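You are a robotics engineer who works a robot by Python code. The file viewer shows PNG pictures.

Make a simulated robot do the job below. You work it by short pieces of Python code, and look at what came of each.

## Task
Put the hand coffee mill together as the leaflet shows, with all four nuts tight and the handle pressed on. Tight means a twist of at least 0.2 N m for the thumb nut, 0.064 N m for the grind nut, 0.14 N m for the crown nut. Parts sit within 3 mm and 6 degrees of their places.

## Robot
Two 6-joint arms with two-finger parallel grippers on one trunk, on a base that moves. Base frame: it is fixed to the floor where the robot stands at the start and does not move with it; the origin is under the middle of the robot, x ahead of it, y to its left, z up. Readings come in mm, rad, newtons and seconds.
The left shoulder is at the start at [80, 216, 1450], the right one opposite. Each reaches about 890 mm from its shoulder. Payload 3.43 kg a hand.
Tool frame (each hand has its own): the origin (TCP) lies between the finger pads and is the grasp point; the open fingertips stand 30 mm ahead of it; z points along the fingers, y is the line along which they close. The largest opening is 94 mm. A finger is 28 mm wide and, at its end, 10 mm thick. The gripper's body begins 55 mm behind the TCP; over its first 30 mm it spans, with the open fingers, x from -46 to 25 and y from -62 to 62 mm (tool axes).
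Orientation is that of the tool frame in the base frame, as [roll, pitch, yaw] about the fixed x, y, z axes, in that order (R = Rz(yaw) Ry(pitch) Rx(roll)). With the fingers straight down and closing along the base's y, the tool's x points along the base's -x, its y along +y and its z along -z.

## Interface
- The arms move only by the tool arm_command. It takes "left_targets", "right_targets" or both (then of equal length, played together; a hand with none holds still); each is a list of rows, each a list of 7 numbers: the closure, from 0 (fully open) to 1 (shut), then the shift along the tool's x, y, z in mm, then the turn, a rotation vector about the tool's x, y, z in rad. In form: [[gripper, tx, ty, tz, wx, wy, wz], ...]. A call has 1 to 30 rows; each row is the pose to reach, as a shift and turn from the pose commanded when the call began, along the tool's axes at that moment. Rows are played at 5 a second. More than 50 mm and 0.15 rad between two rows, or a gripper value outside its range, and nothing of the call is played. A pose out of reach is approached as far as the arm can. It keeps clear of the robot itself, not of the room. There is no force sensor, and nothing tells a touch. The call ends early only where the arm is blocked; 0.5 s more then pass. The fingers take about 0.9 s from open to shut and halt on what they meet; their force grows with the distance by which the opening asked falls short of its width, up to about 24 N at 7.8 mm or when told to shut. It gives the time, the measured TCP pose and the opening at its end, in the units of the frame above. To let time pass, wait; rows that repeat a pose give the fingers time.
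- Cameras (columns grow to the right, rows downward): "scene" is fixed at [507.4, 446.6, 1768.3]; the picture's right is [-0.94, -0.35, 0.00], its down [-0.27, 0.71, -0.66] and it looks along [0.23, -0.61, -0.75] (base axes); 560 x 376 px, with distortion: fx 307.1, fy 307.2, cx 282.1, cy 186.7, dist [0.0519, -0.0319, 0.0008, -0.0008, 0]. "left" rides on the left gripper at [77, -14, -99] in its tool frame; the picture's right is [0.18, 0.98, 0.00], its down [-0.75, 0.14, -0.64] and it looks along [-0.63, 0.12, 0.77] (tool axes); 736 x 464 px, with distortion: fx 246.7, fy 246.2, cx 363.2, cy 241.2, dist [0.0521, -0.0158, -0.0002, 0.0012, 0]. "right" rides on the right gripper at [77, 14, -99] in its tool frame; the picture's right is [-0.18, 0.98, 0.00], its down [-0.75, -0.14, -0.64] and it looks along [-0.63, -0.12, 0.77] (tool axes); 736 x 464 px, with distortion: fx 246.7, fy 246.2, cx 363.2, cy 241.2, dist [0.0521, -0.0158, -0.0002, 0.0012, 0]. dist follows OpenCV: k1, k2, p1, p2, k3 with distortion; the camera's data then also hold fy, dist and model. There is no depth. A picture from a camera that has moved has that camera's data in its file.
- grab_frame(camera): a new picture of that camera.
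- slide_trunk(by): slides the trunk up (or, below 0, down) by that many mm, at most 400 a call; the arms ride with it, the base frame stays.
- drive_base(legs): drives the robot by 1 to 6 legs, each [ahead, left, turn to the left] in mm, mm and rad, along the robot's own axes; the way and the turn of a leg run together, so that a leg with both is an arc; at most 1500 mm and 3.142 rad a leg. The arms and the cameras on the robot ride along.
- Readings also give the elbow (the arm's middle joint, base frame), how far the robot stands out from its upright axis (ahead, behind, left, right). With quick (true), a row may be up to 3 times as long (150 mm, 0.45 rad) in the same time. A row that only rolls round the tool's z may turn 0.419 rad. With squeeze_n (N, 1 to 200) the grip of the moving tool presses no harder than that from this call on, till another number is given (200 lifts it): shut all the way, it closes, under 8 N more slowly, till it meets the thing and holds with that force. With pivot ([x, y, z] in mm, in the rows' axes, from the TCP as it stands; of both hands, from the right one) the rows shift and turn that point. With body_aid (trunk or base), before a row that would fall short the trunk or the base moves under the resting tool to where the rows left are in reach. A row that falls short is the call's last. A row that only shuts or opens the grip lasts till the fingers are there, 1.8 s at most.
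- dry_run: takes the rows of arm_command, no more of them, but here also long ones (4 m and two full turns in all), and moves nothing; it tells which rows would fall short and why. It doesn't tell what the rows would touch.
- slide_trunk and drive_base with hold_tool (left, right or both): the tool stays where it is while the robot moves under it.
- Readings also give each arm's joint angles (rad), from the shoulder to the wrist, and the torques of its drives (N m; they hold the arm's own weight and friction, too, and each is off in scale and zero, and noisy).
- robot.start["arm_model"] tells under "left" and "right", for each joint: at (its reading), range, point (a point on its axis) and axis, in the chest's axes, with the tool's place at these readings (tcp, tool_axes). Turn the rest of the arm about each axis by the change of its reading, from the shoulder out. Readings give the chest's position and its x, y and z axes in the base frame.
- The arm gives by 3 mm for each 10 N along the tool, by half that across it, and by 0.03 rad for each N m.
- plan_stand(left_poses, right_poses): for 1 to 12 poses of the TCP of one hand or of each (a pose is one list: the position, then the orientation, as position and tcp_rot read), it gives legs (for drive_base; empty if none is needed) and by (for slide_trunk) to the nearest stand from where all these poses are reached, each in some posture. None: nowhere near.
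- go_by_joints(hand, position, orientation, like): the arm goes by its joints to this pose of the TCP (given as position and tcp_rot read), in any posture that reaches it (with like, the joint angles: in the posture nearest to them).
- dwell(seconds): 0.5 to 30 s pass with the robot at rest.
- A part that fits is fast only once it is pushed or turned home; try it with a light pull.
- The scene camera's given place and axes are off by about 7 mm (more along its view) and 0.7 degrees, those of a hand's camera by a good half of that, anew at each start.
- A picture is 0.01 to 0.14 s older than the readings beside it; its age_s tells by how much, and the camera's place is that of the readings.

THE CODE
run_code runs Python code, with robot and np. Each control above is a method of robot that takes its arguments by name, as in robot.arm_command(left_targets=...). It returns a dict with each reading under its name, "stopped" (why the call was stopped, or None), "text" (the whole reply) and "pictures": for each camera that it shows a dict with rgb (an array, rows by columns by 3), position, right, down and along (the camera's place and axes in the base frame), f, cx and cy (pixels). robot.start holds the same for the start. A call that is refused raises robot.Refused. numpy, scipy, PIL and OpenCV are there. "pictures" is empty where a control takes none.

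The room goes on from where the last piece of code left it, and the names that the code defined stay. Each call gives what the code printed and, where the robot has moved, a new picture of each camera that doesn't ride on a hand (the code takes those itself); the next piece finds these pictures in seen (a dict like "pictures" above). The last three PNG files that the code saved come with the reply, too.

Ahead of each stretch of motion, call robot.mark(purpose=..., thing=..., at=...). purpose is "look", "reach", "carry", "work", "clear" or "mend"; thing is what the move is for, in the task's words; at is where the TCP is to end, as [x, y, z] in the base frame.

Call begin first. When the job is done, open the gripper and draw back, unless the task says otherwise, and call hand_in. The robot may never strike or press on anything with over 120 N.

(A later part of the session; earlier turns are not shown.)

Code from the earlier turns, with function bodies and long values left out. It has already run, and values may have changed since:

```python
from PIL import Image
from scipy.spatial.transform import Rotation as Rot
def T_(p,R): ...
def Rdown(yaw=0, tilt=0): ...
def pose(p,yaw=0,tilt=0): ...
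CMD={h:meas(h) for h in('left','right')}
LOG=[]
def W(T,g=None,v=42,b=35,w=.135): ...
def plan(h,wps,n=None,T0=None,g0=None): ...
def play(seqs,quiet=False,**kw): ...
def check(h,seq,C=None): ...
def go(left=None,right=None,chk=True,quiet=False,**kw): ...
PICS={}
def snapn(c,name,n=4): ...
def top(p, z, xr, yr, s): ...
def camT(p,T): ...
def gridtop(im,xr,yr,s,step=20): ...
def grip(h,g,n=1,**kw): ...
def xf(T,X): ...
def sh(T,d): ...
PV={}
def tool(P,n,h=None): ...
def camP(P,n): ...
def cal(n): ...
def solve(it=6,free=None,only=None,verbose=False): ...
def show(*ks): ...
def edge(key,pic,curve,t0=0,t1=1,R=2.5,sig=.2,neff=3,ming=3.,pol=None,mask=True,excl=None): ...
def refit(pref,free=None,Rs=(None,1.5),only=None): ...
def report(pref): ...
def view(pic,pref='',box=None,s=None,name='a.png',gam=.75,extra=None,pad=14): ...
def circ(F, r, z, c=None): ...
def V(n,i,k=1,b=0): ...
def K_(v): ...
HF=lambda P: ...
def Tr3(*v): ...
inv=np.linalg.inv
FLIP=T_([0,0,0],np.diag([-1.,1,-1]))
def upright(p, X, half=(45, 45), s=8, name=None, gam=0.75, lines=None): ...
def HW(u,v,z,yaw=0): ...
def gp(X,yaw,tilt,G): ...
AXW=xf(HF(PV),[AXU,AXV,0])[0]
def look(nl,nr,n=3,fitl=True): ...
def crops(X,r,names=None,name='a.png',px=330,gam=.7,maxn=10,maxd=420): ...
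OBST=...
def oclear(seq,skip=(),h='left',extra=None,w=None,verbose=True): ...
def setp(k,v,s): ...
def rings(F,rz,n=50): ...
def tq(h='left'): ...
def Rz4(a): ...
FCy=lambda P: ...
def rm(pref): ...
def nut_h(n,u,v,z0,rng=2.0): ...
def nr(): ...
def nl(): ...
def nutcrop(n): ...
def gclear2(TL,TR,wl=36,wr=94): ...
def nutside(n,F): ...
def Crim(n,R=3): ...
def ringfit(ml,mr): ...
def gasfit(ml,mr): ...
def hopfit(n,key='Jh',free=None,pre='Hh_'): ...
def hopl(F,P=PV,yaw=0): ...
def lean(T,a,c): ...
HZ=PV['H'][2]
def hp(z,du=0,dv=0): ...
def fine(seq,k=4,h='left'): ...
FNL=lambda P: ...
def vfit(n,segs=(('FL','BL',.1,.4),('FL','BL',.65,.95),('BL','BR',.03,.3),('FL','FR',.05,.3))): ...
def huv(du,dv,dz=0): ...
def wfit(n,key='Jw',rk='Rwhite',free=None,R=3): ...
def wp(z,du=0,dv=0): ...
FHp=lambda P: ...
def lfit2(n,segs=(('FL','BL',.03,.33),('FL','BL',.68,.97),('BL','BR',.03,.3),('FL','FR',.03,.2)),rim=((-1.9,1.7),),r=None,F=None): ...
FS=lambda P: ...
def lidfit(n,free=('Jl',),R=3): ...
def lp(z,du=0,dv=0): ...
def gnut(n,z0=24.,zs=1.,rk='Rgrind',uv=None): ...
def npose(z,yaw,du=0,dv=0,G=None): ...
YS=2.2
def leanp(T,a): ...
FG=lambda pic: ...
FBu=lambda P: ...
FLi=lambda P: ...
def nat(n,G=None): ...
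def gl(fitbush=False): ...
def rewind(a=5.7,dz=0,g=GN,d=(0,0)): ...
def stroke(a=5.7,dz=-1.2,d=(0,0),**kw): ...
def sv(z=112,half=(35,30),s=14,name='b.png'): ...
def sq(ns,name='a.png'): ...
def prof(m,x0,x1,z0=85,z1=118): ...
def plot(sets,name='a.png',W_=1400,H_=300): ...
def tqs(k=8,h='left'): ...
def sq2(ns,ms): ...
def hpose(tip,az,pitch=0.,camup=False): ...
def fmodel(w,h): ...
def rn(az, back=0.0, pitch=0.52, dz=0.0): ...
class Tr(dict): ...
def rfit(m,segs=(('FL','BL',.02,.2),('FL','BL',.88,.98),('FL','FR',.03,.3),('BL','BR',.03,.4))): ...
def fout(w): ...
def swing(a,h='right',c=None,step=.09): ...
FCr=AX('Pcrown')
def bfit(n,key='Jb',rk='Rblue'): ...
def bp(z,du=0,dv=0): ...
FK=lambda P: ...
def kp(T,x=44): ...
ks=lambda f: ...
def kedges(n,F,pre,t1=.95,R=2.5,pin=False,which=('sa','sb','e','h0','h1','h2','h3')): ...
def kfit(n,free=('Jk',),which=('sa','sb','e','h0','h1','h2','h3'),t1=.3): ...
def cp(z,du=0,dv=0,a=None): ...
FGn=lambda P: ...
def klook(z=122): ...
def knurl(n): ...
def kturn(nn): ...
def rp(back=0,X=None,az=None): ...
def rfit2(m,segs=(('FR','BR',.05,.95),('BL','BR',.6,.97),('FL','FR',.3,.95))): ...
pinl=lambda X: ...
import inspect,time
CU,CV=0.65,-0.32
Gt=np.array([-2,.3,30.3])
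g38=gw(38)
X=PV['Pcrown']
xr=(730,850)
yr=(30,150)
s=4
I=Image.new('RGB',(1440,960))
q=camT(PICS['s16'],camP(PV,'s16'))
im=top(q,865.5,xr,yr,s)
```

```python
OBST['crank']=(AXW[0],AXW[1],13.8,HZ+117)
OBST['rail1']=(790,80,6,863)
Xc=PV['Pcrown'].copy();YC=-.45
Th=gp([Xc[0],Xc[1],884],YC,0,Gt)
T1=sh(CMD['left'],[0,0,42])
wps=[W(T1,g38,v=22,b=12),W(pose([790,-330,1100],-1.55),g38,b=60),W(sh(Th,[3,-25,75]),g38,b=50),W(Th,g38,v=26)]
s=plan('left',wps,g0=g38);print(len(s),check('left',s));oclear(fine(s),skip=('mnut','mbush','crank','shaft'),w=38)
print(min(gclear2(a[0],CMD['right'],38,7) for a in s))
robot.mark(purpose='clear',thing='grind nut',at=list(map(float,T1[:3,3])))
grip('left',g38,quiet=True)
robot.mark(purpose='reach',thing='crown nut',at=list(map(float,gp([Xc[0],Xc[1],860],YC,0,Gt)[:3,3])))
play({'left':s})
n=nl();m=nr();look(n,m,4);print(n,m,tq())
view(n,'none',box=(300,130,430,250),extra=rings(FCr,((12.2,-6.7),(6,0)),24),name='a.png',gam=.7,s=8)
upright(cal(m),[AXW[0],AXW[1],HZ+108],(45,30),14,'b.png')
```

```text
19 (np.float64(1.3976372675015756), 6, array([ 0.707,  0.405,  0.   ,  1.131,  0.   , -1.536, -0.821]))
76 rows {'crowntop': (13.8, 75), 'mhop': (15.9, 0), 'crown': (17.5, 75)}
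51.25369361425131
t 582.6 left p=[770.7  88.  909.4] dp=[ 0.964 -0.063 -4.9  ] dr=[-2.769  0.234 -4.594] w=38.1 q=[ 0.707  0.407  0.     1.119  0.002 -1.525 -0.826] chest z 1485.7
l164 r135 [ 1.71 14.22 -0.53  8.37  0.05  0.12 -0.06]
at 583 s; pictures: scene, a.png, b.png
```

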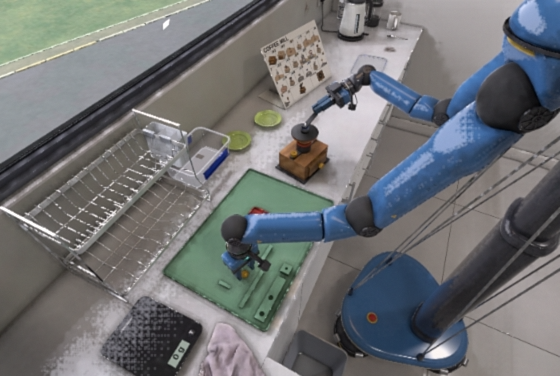

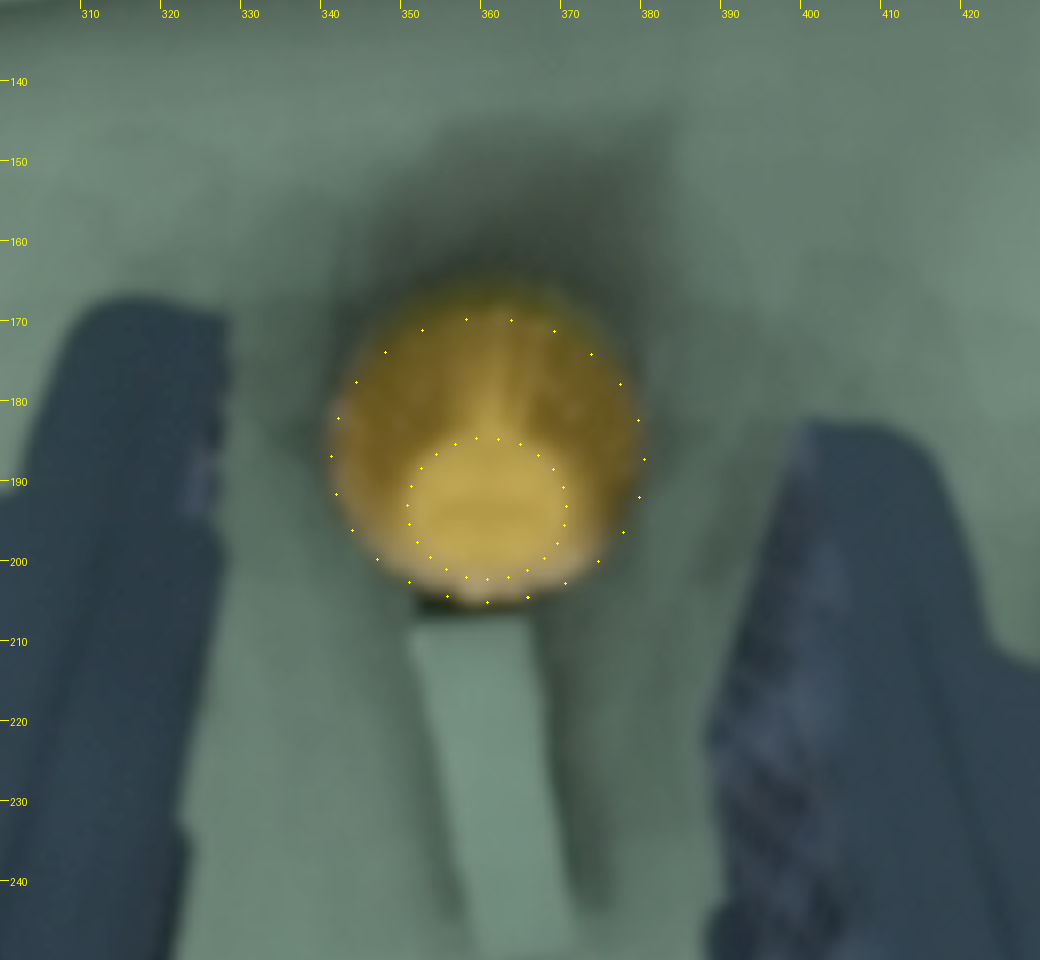

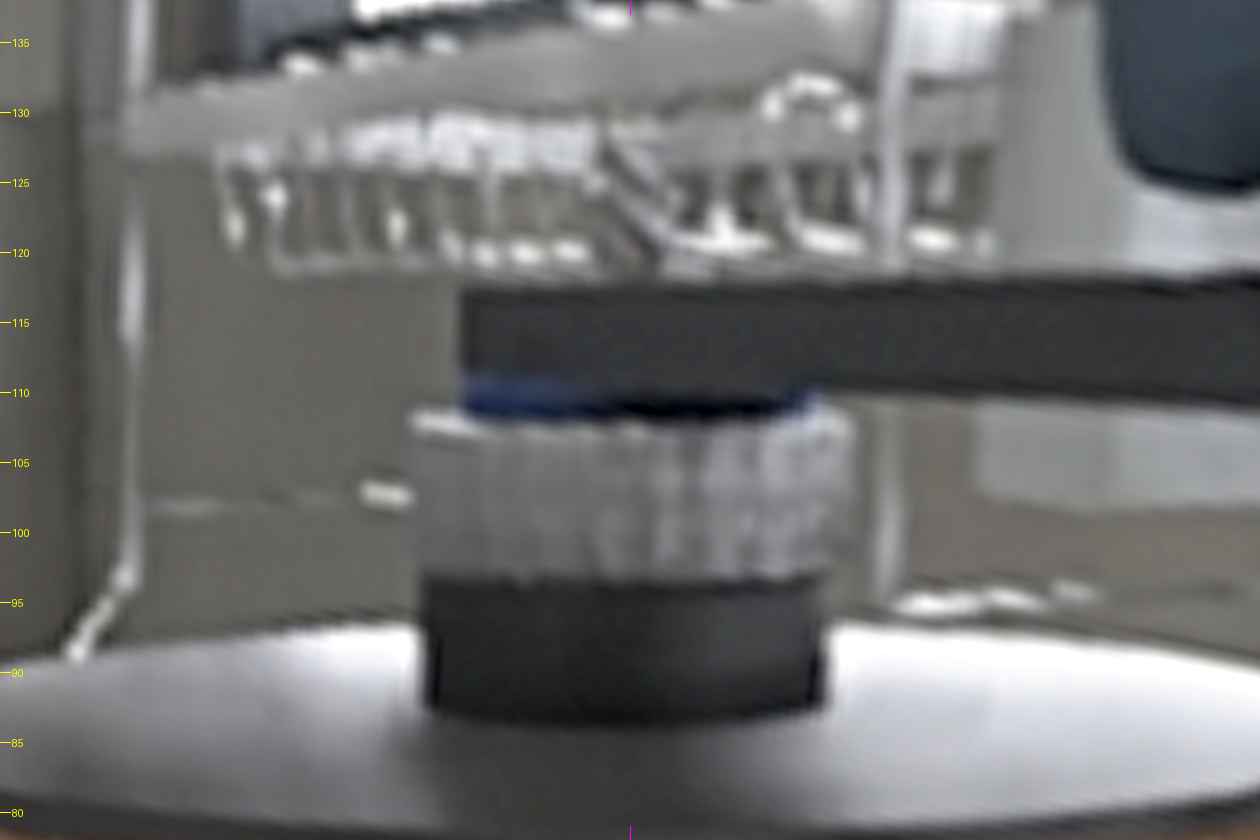

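```python
def crfit(n,F=FCr,free=None,pre='Cr_'):
    for R in (2.5,1.5):
        edge(f'{pre}{n}_t',n,circ(F,V('Qcrown',2),K_(0)),-np.pi,np.pi,R=R,mask=False,neff=5,ming=1.5)
        edge(f'{pre}{n}_o',n,circ(F,V('Qcrown',0),V('Qcrown',1)),AZ0-2.0,AZ0+2.0,R=R,mask=False,neff=8,ming=1.5)
        solve(free=free or ['d_'+n+'l'],only=lambda k:k.startswith(pre+n))
    report(pre+n)
AZ0=YC
crfit(n);show('d_'+n+'l')
TL=tool(PV,n);print('crown top in tool',xf(inv(TL),[PV['Pcrown']]),'tip',xf(TL,[Gt]))
view(n,'Cr_'+n,box=(325,150,400,220),name='a.png',gam=.7,s=12)
print([(np.round(l['cmd']['left'][:3,3],1),np.round(np.array(l['st']['left_position'])-l['cmd']['left'][:3,3],1)) for l in LOG if l['cmd']['left'][1,3]>30 and l['cmd']['left'][2,3]<960][-14:])
```

```text
Cr_l164_t:31 -0.26/0.36 | Cr_l164_o:47 +0.02/0.41
d_l164l [-0.611  0.207 -0.146 -0.188 -0.057 -0.002] +- [0.213 0.095 0.43  1.485 1.491 1.5  ]
crown top in tool [[-1.001 -0.138 36.419]] tip [[772.76   87.438 879.564]]
[(array([757.5,  45.9, 897.3]), array([ 1.5,  0.5, -4.2])), (array([756.9,  45.9, 899.8]), array([-0. ,  0.3, -4.3])), (array([756.9,  45.9, 899.8]), array([ 0.4,  0.3, -4.6])), (array([727.3,  70.2, 918.1]), array([ 0.6, -1.3, -3.8])), (array([725.3,  70. , 892.9]), array([ 1.6, -1.2, -3.8])), (array([725. ,  70. , 894.7]), array([ 1.1, -2.1, -2.5])), (array([725. ,  70. , 894.7]), array([ 1.2, -2.2, -2.8])), (array([725. ,  70. , 894.7]), array([ 1.5, -1.7, -2.6])), (array([724.5,  76.8, 891.7]), array([ 1.2, -0.1, -2.4])), (array([724.5,  76.8, 891.7]), array([ 1.5, -0.1, -2.8])), (array([814. , 112.5, 918. ]), array([ 0.1,  1.2, -3.4])), (array([810.9, 111.4, 895.4]), array([ 0.9, -0.4, -3. ])), (array([810.9, 111.4, 895.4]), array([ 1.1, -0.3, -3.4])), (array([769.7,  88.1, 914.3]), array([ 1. , -0.1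, -4.9]))]
at 583 s; pictures: a.png
```

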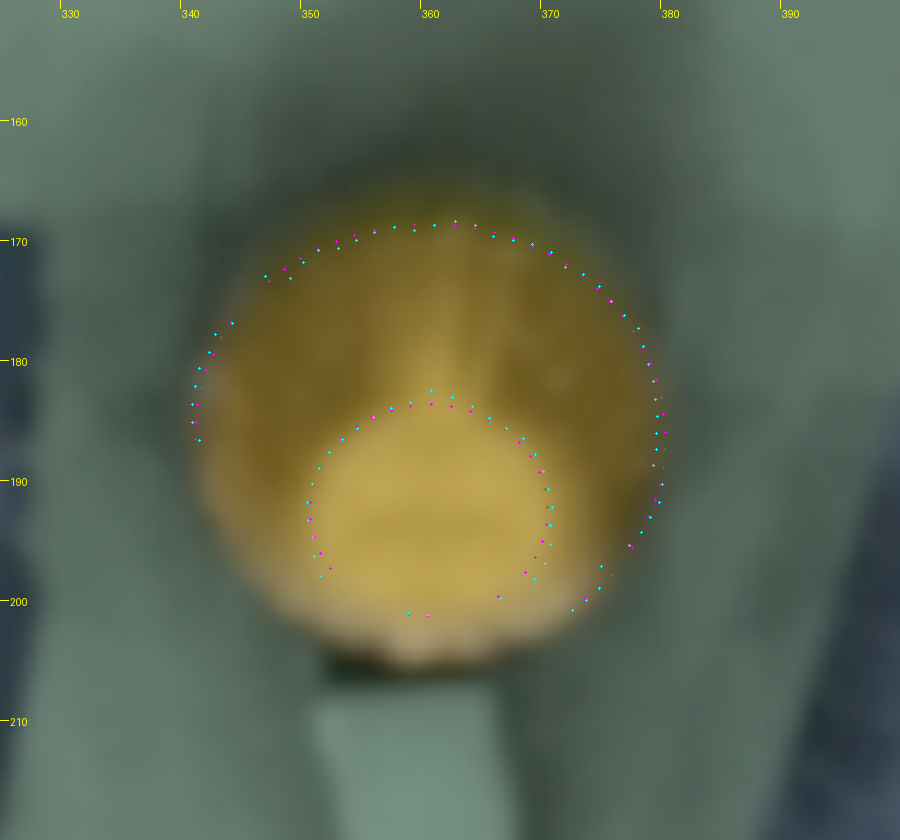

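```python
T=CMD['left']@Tr3(1.5,-.15,20.3)
go(left=[W(T,g38,v=8)])
n=nl();a=snapn('left',n,4);tool(PV,n);crfit(n);show('d_'+n+'l')
TL=tool(PV,n);print(n,'crown top in tool',xf(inv(TL),[PV['Pcrown']]),'tip',xf(TL,[Gt]))
view(n,'Cr_'+n,box=(300,150,420,250),name='a.png',gam=.7,s=9)
```

```text
t 583.8 left p=[769.1  87.5 891.3] dp=[ 0.78 -1.08 -2.7 ] dr=[-2.769  0.234 -4.594] w=38.1 q=[ 0.709  0.414  0.     1.044  0.002 -1.457 -0.827] chest z 1485.7
Cr_l165_t:31 -0.41/0.41 | Cr_l165_o:47 +0.12/0.48
d_l165l [-0.54   0.242 -0.541 -0.209  0.072 -0.002] +- [0.223 0.078 0.4   1.489 1.496 1.5  ]
l165 crown top in tool [[-2.343  0.601 17.152]] tip [[771.207  87.321 860.299]]
at 584 s; pictures: scene, a.png
```

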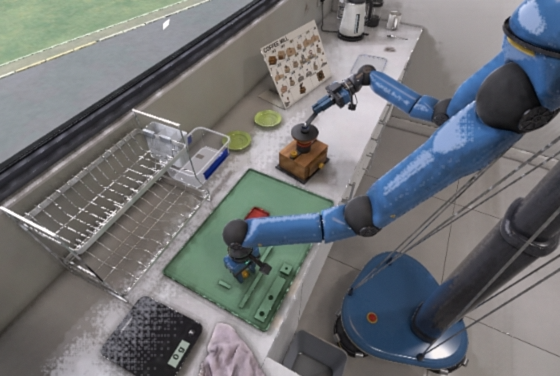

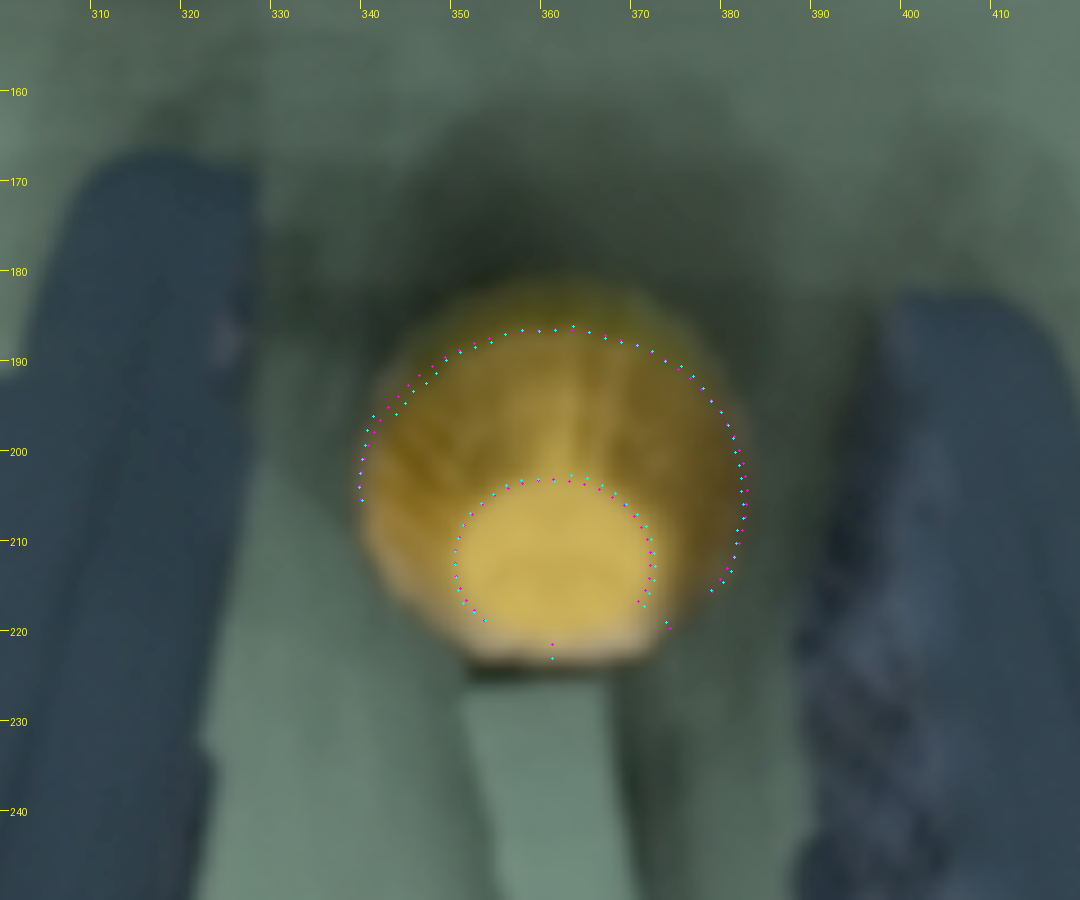

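```python
grip('left',1.,squeeze_n=200)
n=nl();a=snapn('left',n,4);tool(PV,n)
def crown_in_tool(n,X0,zs=.7,h='left'):
    global AZ0
    key='Nt_'+n;setp(key,X0,[2,2,zs]);F=lambda P:tool(P,n,h)@T_(P[key],np.eye(3))@FLIP
    for R in (2.5,1.5):
        edge(f'{key}_t',n,circ(F,V('Qcrown',2),K_(0)),-np.pi,np.pi,R=R,mask=False,neff=5,ming=1.5)
        edge(f'{key}_o',n,circ(F,V('Qcrown',0),V('Qcrown',1)),A1,A2,R=R,mask=False,neff=6,ming=1.5)
        solve(free=[key],only=lambda k:k.startswith(key))
    report(key);return PV[key].copy()
print(FLIP);A1,A2=-1.1,1.1
print(crown_in_tool(n,[-2.3,.1,17.15]))
view(n,'Nt_'+n,box=(300,150,420,250),name='a.png',gam=.7,s=9)
```

```text
t 584.5 left p=[769.6  89.2 890.2] dp=[ 1.28  0.62 -3.8 ] dr=[-1.895  2.033 -4.591] w=23.3 q=[ 0.709  0.415  0.     1.038  0.002 -1.454 -0.827] chest z 1485.7
[[-1.  0.  0.  0.]
 [ 0.  1.  0.  0.]
 [ 0.  0. -1.  0.]
 [ 0.  0.  0.  1.]]
Nt_l166_t:31 -0.25/0.24 | Nt_l166_o:29 +0.03/0.55
[-2.673 -0.25  17.085]
at 585 s; pictures: scene, a.png
```

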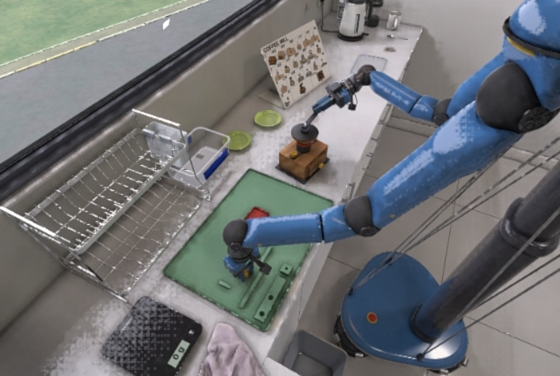

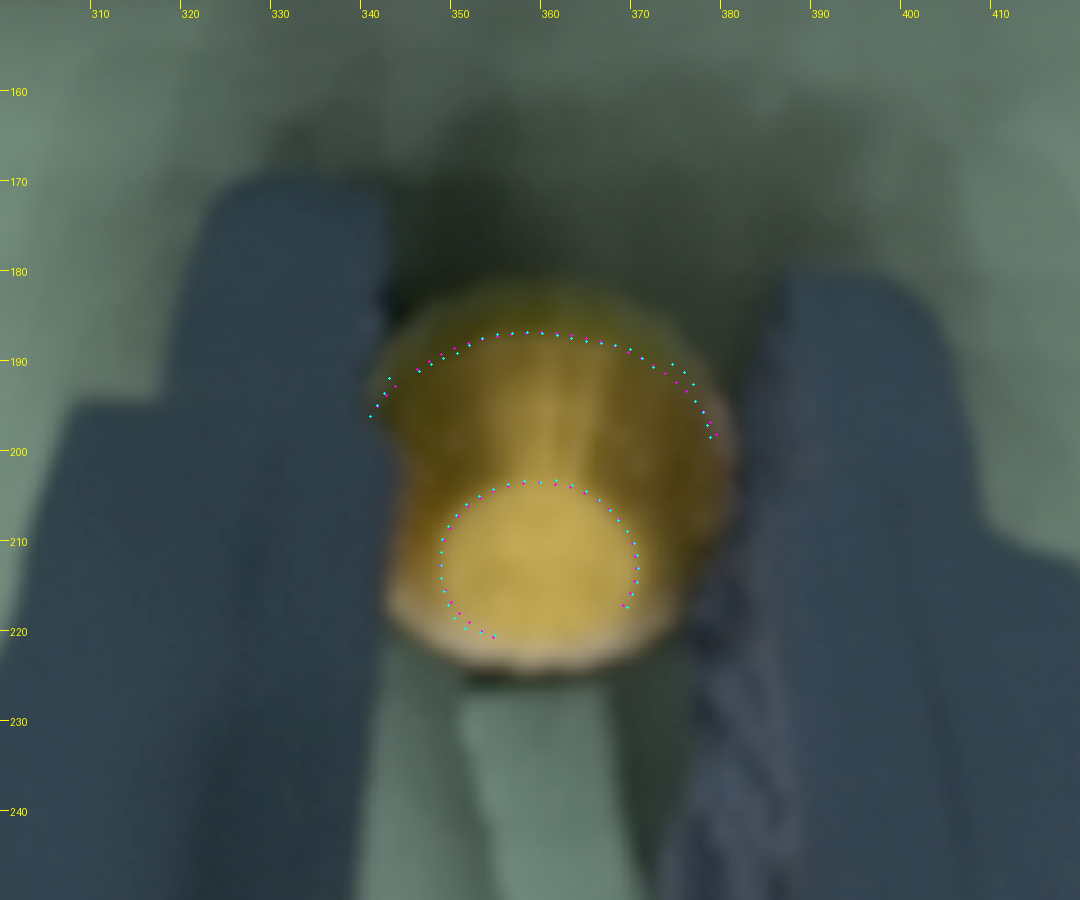

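```python
Xg=np.array([-2.67,-.25,17.1]);HC=21.2
Tg=npose(129+5.5+HC,YS)
Tu=sh(CMD['left'],[0,0,35])
def mid(p,yaw): return pose(p,yaw)
wps=[W(Tu,1.,v=16,b=15),W(pose([790,-90,1040],.45),1.,b=70),W(pose([790,-310,1114],1.5),1.,b=60),W(sh(Tg,[2,8,7]),1.,b=12),W(Tg,1.,v=10)]
s=plan('left',wps);print(len(s),check('left',s),Tg[:3,3])
ex=np.array([[Xg[0]+r*np.cos(t),Xg[1]+r*np.sin(t),z] for t in np.linspace(0,6.28,16) for r,z in((12.2,32.5),(7,38.5),(0,38.5))])
oclear(fine(s),skip=('crown','crowntop','rail1'),w=23.3,extra=ex)
print([round(gclear2(a[0],CMD['right'],23.3,7)) for a in s[-6:]],[round(gclear2(sh(Tg,[0,0,-18])@Rz4(a),CMD['right'],38,7)) for a in np.linspace(0,5.7,20)])
print([round(check('left',[x])[0],1) for x in s])
```

```text
24 (np.float64(12.273985685258802), 15, array([-0.347,  0.714,  0.   ,  1.214, -0.   , -1.928,  2.883])) [ 757.068 -453.785 1107.695]
96 rows {'shaft': (4.8, 95), 'crank': (17.3, 95), 'mnut': (23.7, 95)}
[137, 108, 80, 53, 39, 35] [28, 37, 44, 50, 44, 36, 27, 24, 27, 25, 25, 32, 41, 47, 46, 40, 31, 25, 26, 26]
[np.float64(0.0), np.float64(0.0), np.float64(0.0), np.float64(0.0), np.float64(0.0), np.float64(0.0), np.float64(0.0), np.float64(0.0), np.float64(0.0), np.float64(0.0), np.float64(0.0), np.float64(0.0), np.float64(4.4), np.float64(8.1), np.float64(10.9), np.float64(12.3), np.float64(11.9), np.float64(10.0), np.float64(6.5), np.float64(1.7), np.float64(0.0), np.float64(0.0), np.float64(0.0), np.float64(0.0)]
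at 585 s; pictures: none, as the robot has not moved
```

```python
wps=[W(Tu,1.,v=16,b=15),W(pose([800,-90,1020],.45),1.,b=70),W(pose([812,-320,1104],1.5),1.,b=60),W(sh(Tg,[4,8,6]),1.,b=12),W(Tg,1.,v=10)]
s=plan('left',wps);e=check('left',s);print(len(s),e)
c=oclear(fine(s),skip=('crown','crowntop','rail1'),w=23.3,extra=ex)
assert e[0]<2 and c>4
robot.mark(purpose='carry',thing='crown nut',at=list(map(float,npose(116.8+HC+4,YS)[:3,3])))
play({'left':s})
n=nl();m=nr();look(n,m,4);print(n,m,tq());rfit2(m)
lfit2(n,segs=(('BL','BR',.03,.97),('FR','BR',.03,.3),('FR','BR',.66,.97),('FL','BL',.78,.97)),rim=((-1.8,1.8),),r=V('Qlid',0),F=FLi)
print('in hand',crown_in_tool(n,Xg),'top at',nat(n))
view(n,'He_'+n,box=(200,20,520,260),name='a.png',gam=.6,s=4)
FCh=lambda k:(lambda P:tool(P,k,'left')@T_(Xg,np.eye(3))@FLIP)
upright(cal(m),[AXW[0],AXW[1],HZ+135],(30,28),16,'b.png',lines=rings(FCh(n),((12.2,-15.2),(6,-21.2)),24)+rings(lambda P:HW(CU,CV,0),((2.25,129),),12))
```

```text
24 (np.float64(5.323222086891989e-12), 16, array([-0.347,  0.714,  0.   ,  1.214, -0.   , -1.928,  2.883]))
96 rows {'shaft': (4.8, 95), 'crank': (17.3, 95), 'mnut': (23.7, 95)}
t 589.7 left p=[ 757.  -454.4 1107.3] dp=[-0.068 -0.615 -0.395] dr=[-7.187 -2.018 -1.416] w=23.3 q=[-0.347  0.709  0.     1.225  0.007 -1.929  2.883] chest z 1485.7
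l167 r136 [ 2.   18.76 -0.76  8.54  0.17  0.1  -0.18]
He_r136_1:19 +0.65/0.08 | He_r136_c-1:12 -0.15/0.17 | He_r136_c1:23 +0.17/0.14 | He_r136_g:49 -0.13/0.28 | He_r136_l:6 +0.25/0.72
d_r136r [ 0.056  0.029 -0.663 -0.293  1.301  1.317] +- [0.16  0.204 0.347 1.411 1.353 1.235]
He_l167_0:50 +1.27/0.48 | He_l167_1:7 +0.01/0.23 | He_l167_2:39 -0.03/0.12 | He_l167_3:20 -0.13/0.13 | He_l167_rim0:40 +0.29/0.47
d_l167l [ 1.047  0.911 -0.153 -1.355 -3.049 -0.112] +- [0.149 0.158 0.218 1.043 1.146 1.137]
Nt_l167_t:26 -0.13/0.67 | Nt_l167_o:31 -0.01/0.75
in hand [-2.66  -0.594 16.62 ] top at [  1.514  -2.067 154.656]
at 590 s; pictures: scene, a.png, b.png
```

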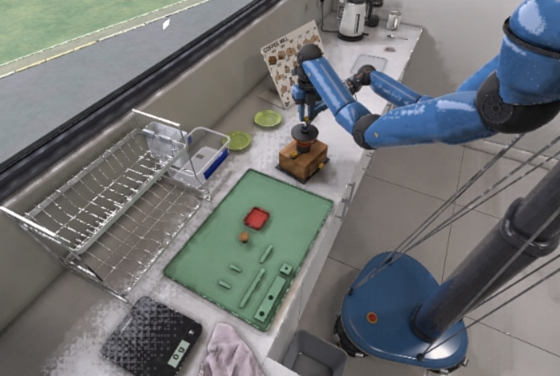

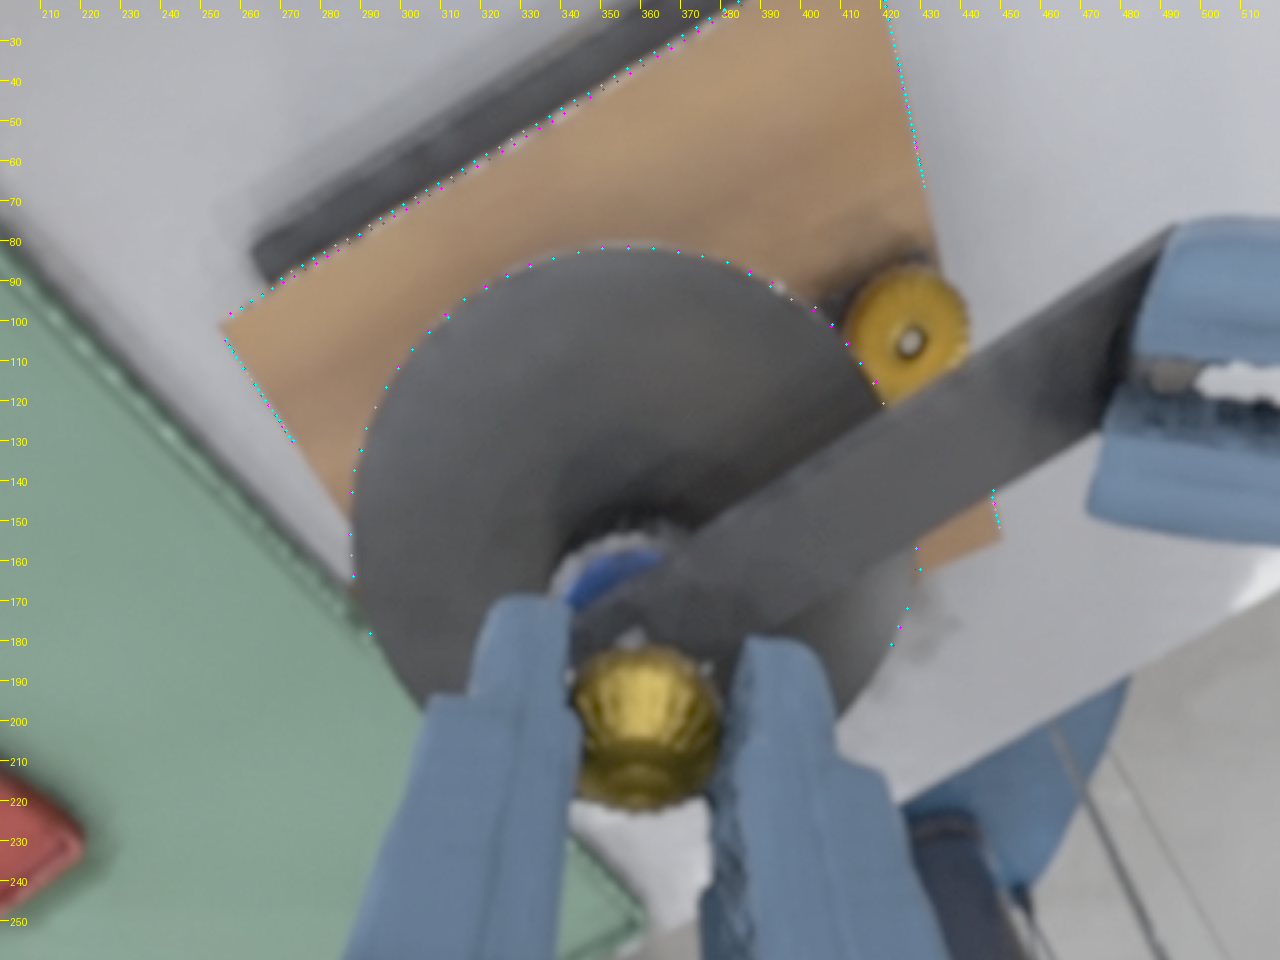

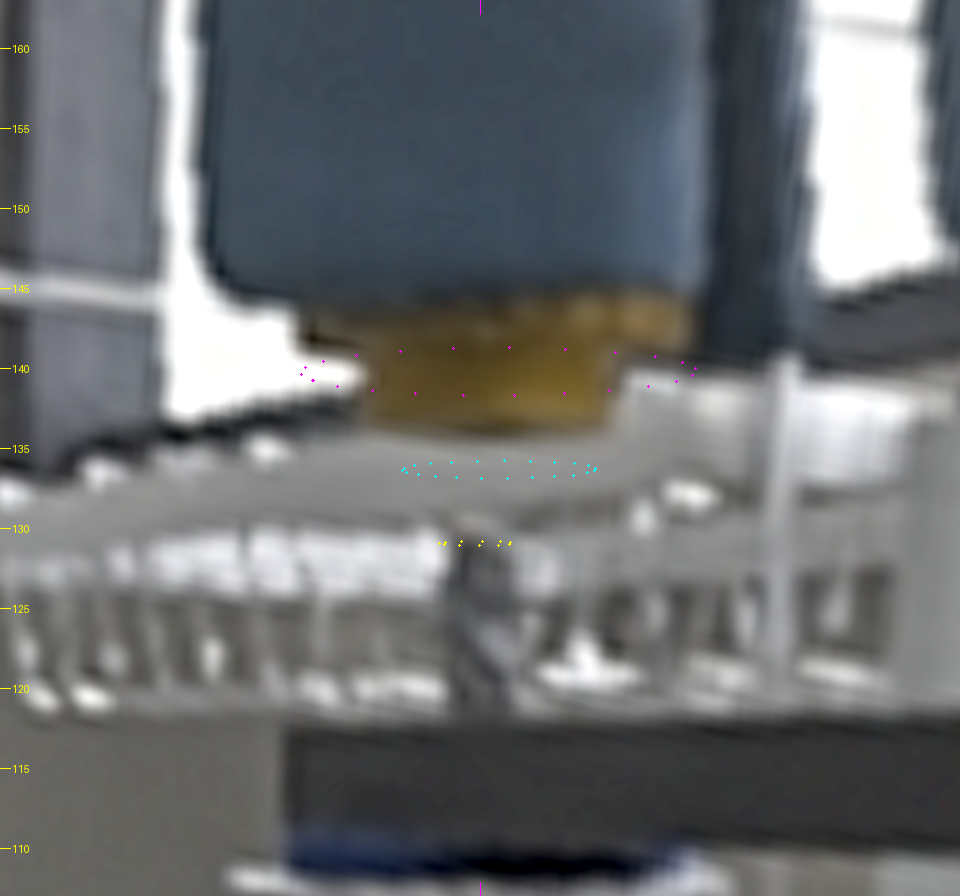

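```python
rm('He_'+n+'_0');refit('He_'+n+'_',free=['d_'+n+'l'],Rs=(None,1.5));report('He_'+n);show('d_'+n+'l');print('top at',nat(n))
HC=18.3
TLn=tool(PV,n);print('tool tilt',Rot.from_matrix(TLn[:3,:3]@Rdown(YS,0).T).as_rotvec()*1000)
print('bottom at',nat(n,Xg+[0,0,HC]))
c=cal(m);d=np.array(AXW)-c['position'];d[2]=0;d/=np.linalg.norm(d);r_=np.cross(d,[0,0,1]);print('right view dir (housing)',HF(PV)[:3,:3].T@d,'pic right',HF(PV)[:3,:3].T@r_)
view(n,'none',box=(325,140,395,230),extra=rings(lambda P:HW(CU,CV,0),((2.25,117),(15.7,108),(12,110.6)),24)+rings(FCh(n),((12.2,-6.7),(6,0)),24),name='a.png',gam=.6,s=11)
upright(cal(m),[AXW[0],AXW[1],HZ+128],(22,22),22,'b.png',lines=rings(FCh(n),((12.2,-13.7),(7.8,-HC)),24)+rings(lambda P:HW(CU,CV,0),((2.25,129),(15.7,108)),24))
```

```text
He_l167_1:7 -0.02/0.12 | He_l167_2:39 -0.05/0.12 | He_l167_3:20 -0.11/0.14 | He_l167_rim0:40 +0.08/0.48
d_l167l [ 0.977  1.004 -0.089  0.552 -0.422 -0.514] +- [0.146 0.159 0.221 1.128 1.322 1.202]
top at [  1.459  -2.103 154.586]
tool tilt [-7.272 -2.537 -1.451]
bottom at [  1.546  -2.214 136.287]
right view dir (housing) [0.318 0.948 0.   ] pic right [ 0.948 -0.318  0.   ]
at 590 s; pictures: a.png, b.png
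```

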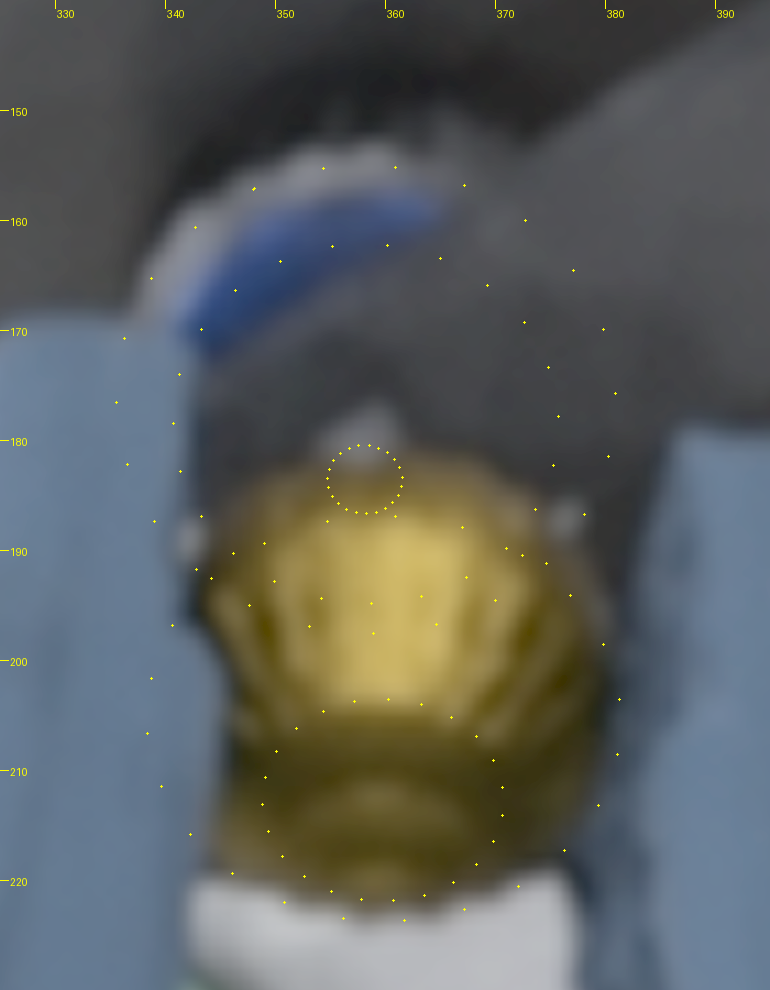

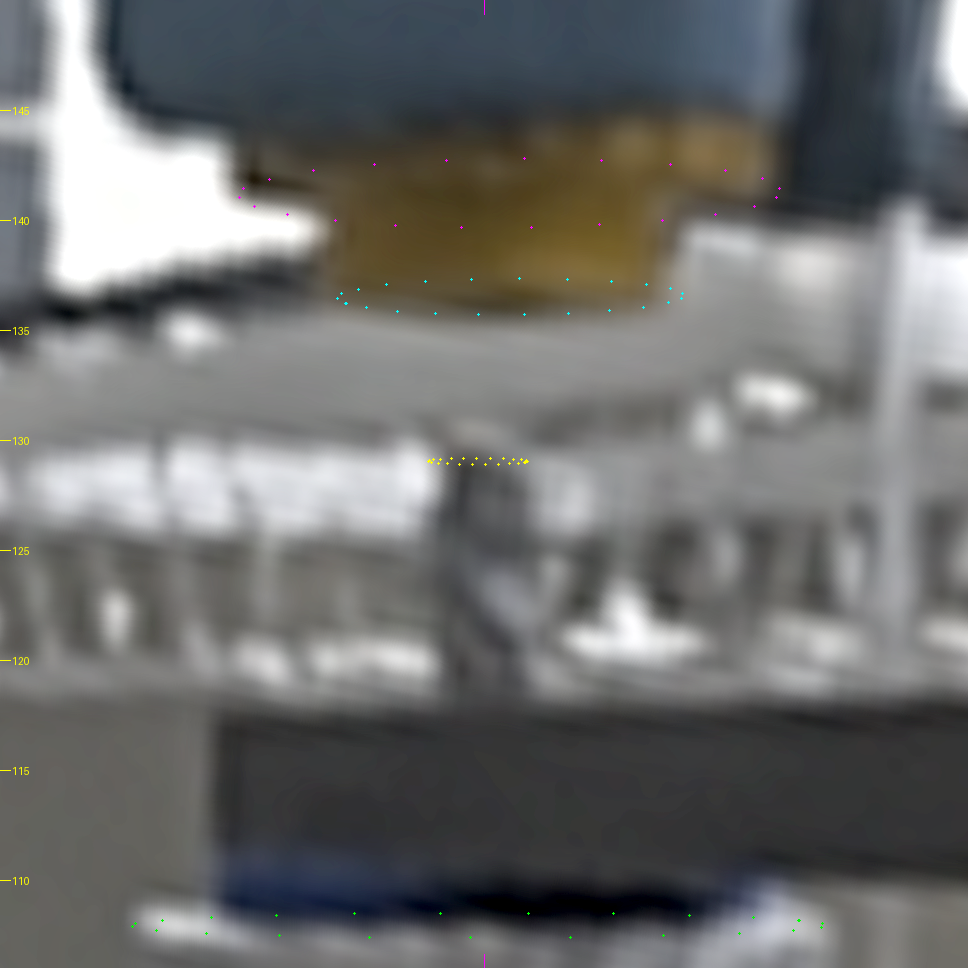

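```python
def cl(z=128,fit=True):
    n=nl();m=nr();look(n,m,4);print(n,m,tq());rfit2(m)
    lfit2(n,segs=(('FR','BR',.03,.3),('FR','BR',.72,.97),('FL','BL',.78,.97)),rim=((-1.8,1.8),),r=V('Qlid',0),F=FLi)
    b=nat(n,Xg+[0,0,HC]);print('bottom at',b,'lateral (tool y)',round(float((b[:2]-[CU,CV])@(HF(PV)[:3,:3].T@tool(PV,n)[:3,1])[:2]),2))
    view(n,'none',box=(325,140,395,230),extra=rings(lambda P:HW(CU,CV,0),((2.25,117),(15.7,108)),24)+rings(FCh(n),((12.2,-6.7),(6,0)),24),name='a.png',gam=.6,s=11)
    upright(cal(m),[AXW[0],AXW[1],HZ+z],(22,22),22,'b.png',lines=rings(FCh(n),((12.2,-13.7),(7.8,-HC)),24)+rings(lambda P:HW(CU,CV,0),((2.25,129),(15.7,108)),24))
    return n,m
go(left=[W(sh(CMD['left'],huv(-.33,1.4,-4.3)),1.,v=2.5)])
n,m=cl()
```

```text
t 590.4 left p=[ 757.5 -451.9 1102.9] dp=[ 0.295  0.453 -0.495] dr=[-7.187 -2.018 -1.416] w=23.3 q=[-0.342  0.702  0.     1.223  0.007 -1.92   2.878] chest z 1485.7
l168 r137 [ 1.87 18.12 -0.4   8.9   0.11  0.14 -0.17]
He_r137_1:19 +0.60/0.09 | He_r137_c-1:12 -0.21/0.18 | He_r137_c1:23 +0.18/0.11 | He_r137_g:50 -0.14/0.29 | He_r137_l:9 +0.36/0.66
d_r137r [ 0.097 -0.009 -0.646 -0.295  1.232  1.377] +- [0.159 0.203 0.346 1.409 1.347 1.216]
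He_l168_0:6 -0.04/0.16 | He_l168_1:33 -0.01/0.13 | He_l168_2:20 -0.06/0.04 | He_l168_rim0:43 +0.03/0.53
d_l168l [ 0.542  1.329 -0.672  0.892 -0.78  -0.582] +- [0.139 0.152 0.21  1.13  1.314 1.212]
bottom at [  1.696   0.297 132.004] lateral (tool y) -1.11
at 590 s; pictures: scene, a.png, b.png
```

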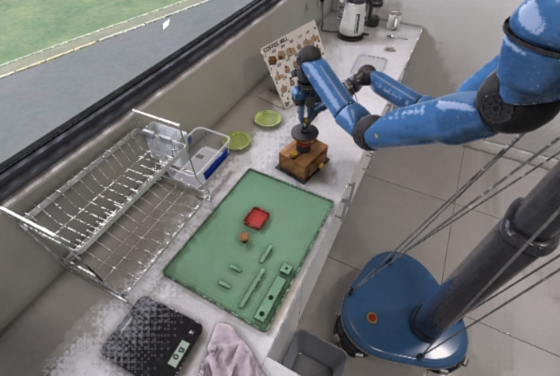

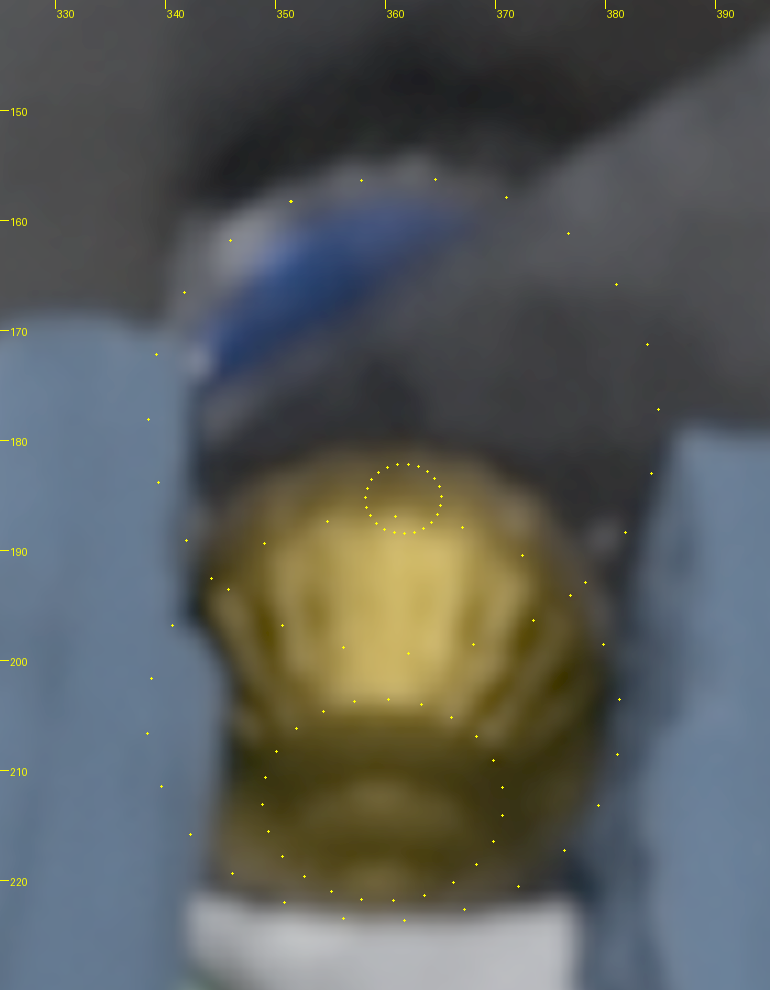

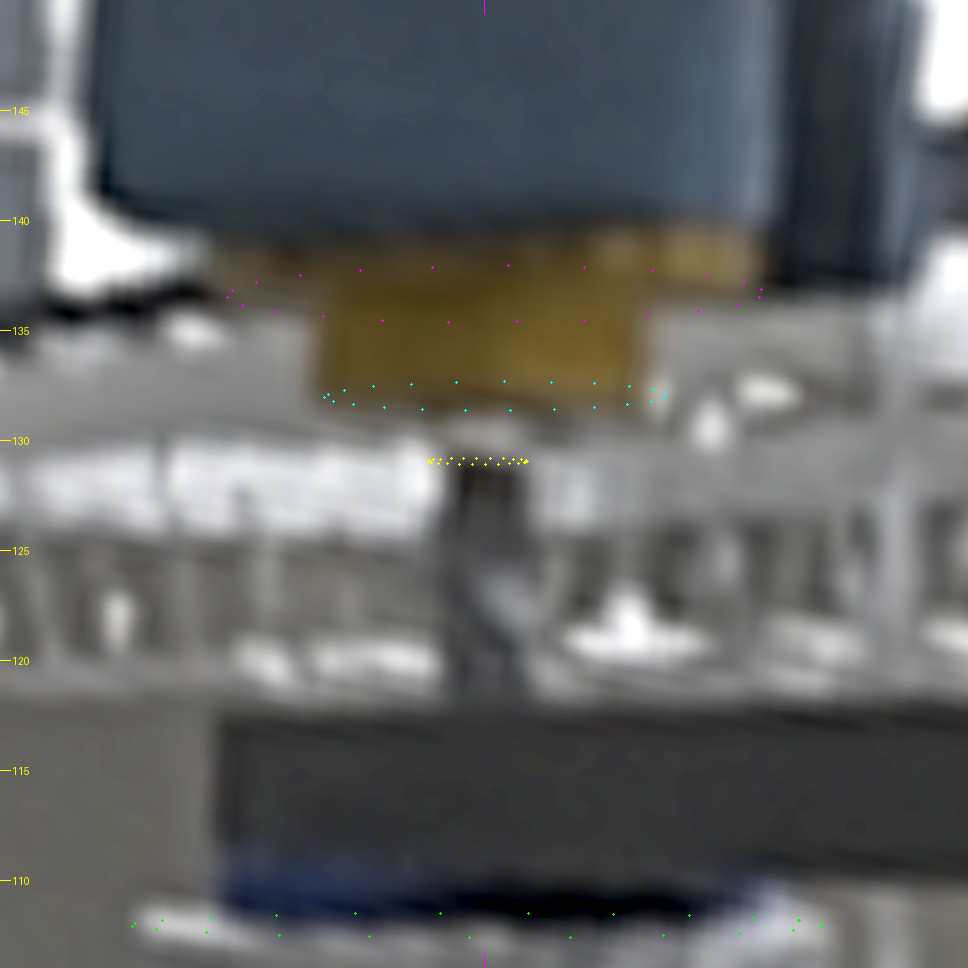

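```python
go(left=[W(sh(CMD['left'],huv(-.2,-.65,0)),1.)])
n,m=cl()
```

```text
t 590.9 left p=[ 757.8 -451.7 1102.5] dp=[ 0.993  1.204 -0.895] dr=[-7.187 -2.018 -1.416] w=23.3 q=[-0.344  0.702  0.     1.222  0.007 -1.918  2.88 ] chest z 1485.7
l169 r138 [ 1.79 17.93 -0.3   8.59  0.14  0.17 -0.1 ]
He_r138_1:19 +0.62/0.08 | He_r138_c-1:12 -0.20/0.19 | He_r138_c1:23 +0.14/0.10 | He_r138_g:49 -0.10/0.28 | He_r138_l:5 +0.02/0.59
d_r138r [ 0.083 -0.115 -0.701 -0.224  1.382  1.34 ] +- [0.163 0.202 0.354 1.409 1.366 1.214]
He_l169_0:7 -0.01/0.23 | He_l169_1:33 -0.07/0.11 | He_l169_2:20 -0.03/0.07 | He_l169_rim0:43 +0.11/0.40
d_l169l [ 1.688  1.349 -0.11   0.768 -0.38  -0.846] +- [0.137 0.148 0.205 1.114 1.309 1.2  ]
bottom at [  1.259  -0.639 131.42 ] lateral (tool y) -0.09
at 591 s; pictures: scene, a.png, b.png
```

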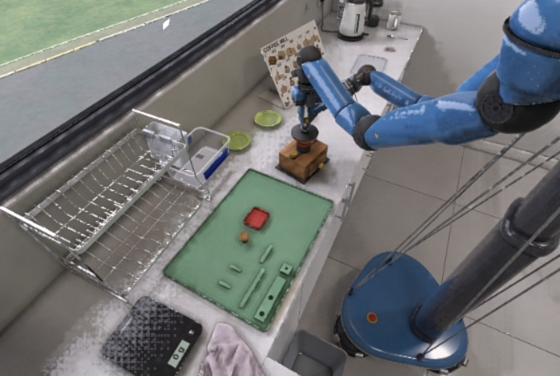

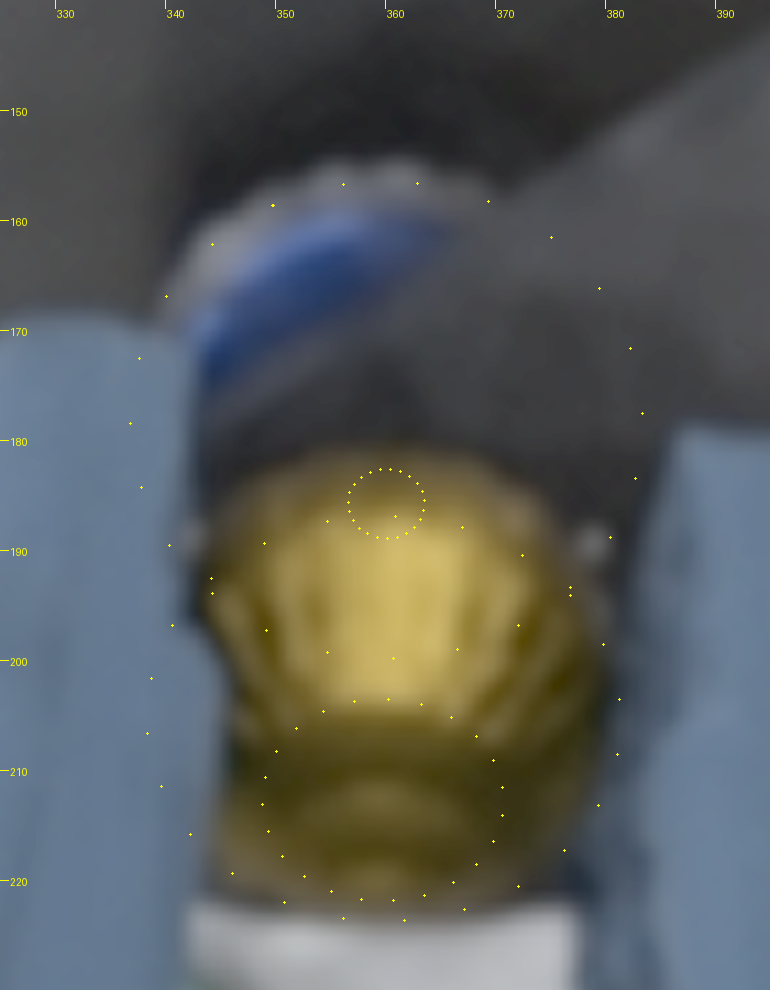

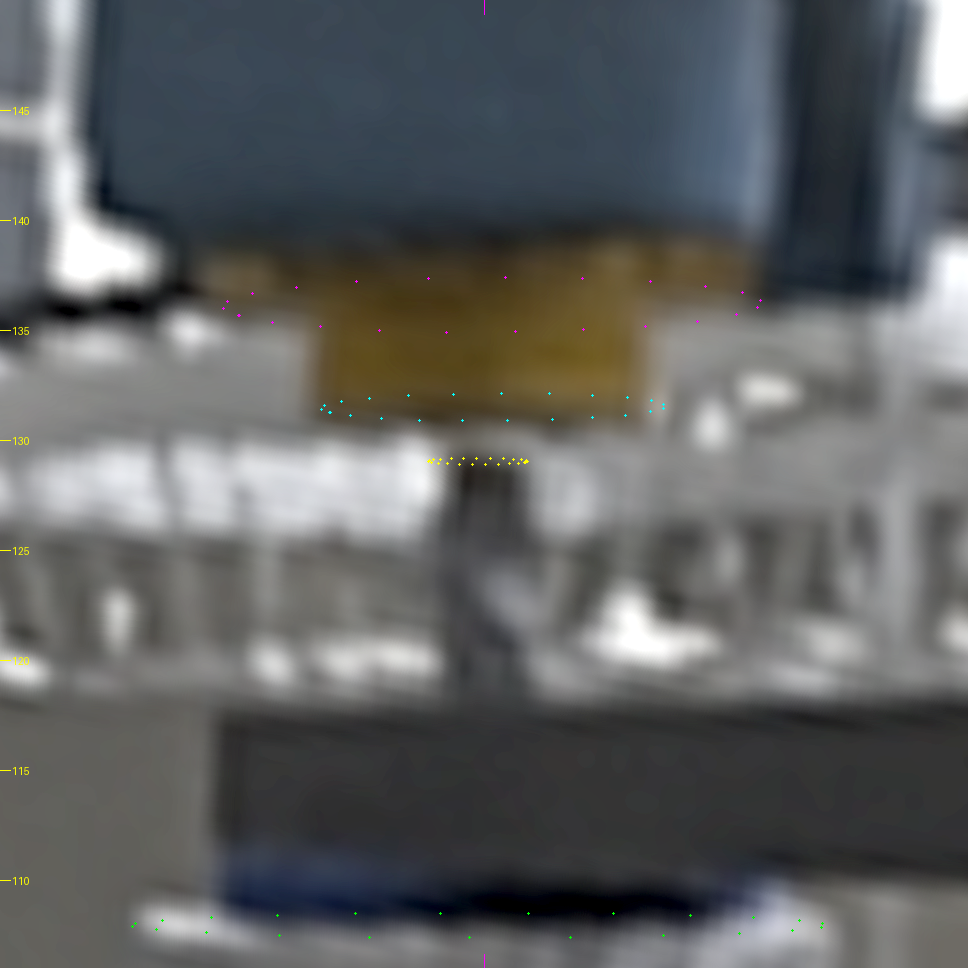

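```python
go(left=[W(sh(CMD['left'],huv(0,0,-5.5)),1.,v=1.5)])
n,m=cl()
```

```text
t 592.0 left p=[ 757.3 -452.9 1097.8] dp=[ 0.493  0.004 -0.095] dr=[-7.187 -2.018 -1.416] w=23.3 q=[-0.344  0.7    0.     1.211  0.007 -1.904  2.88 ] chest z 1485.7
l170 r139 [ 1.74 18.93 -0.35  8.67  0.22  0.09 -0.1 ]
He_r139_1:19 +0.53/0.09 | He_r139_c-1:12 -0.29/0.25 | He_r139_c1:23 +0.18/0.11 | He_r139_g:50 -0.13/0.27 | He_r139_l:8 +0.29/0.64
d_r139r [ 0.074 -0.093 -0.644 -0.281  1.257  1.492] +- [0.159 0.204 0.352 1.41  1.347 1.208]
He_l170_0:6 -0.23/0.41 | He_l170_1:34 +0.01/0.14 | He_l170_2:20 -0.03/0.08 | He_l170_rim0:44 +0.03/0.45
d_l170l [ 0.967  1.322  0.156  0.586 -0.334  0.12 ] +- [0.133 0.141 0.201 1.116 1.314 1.244]
bottom at [  1.798  -0.62  126.876] lateral (tool y) -0.42
at 592 s; pictures: scene, a.png, b.png
```

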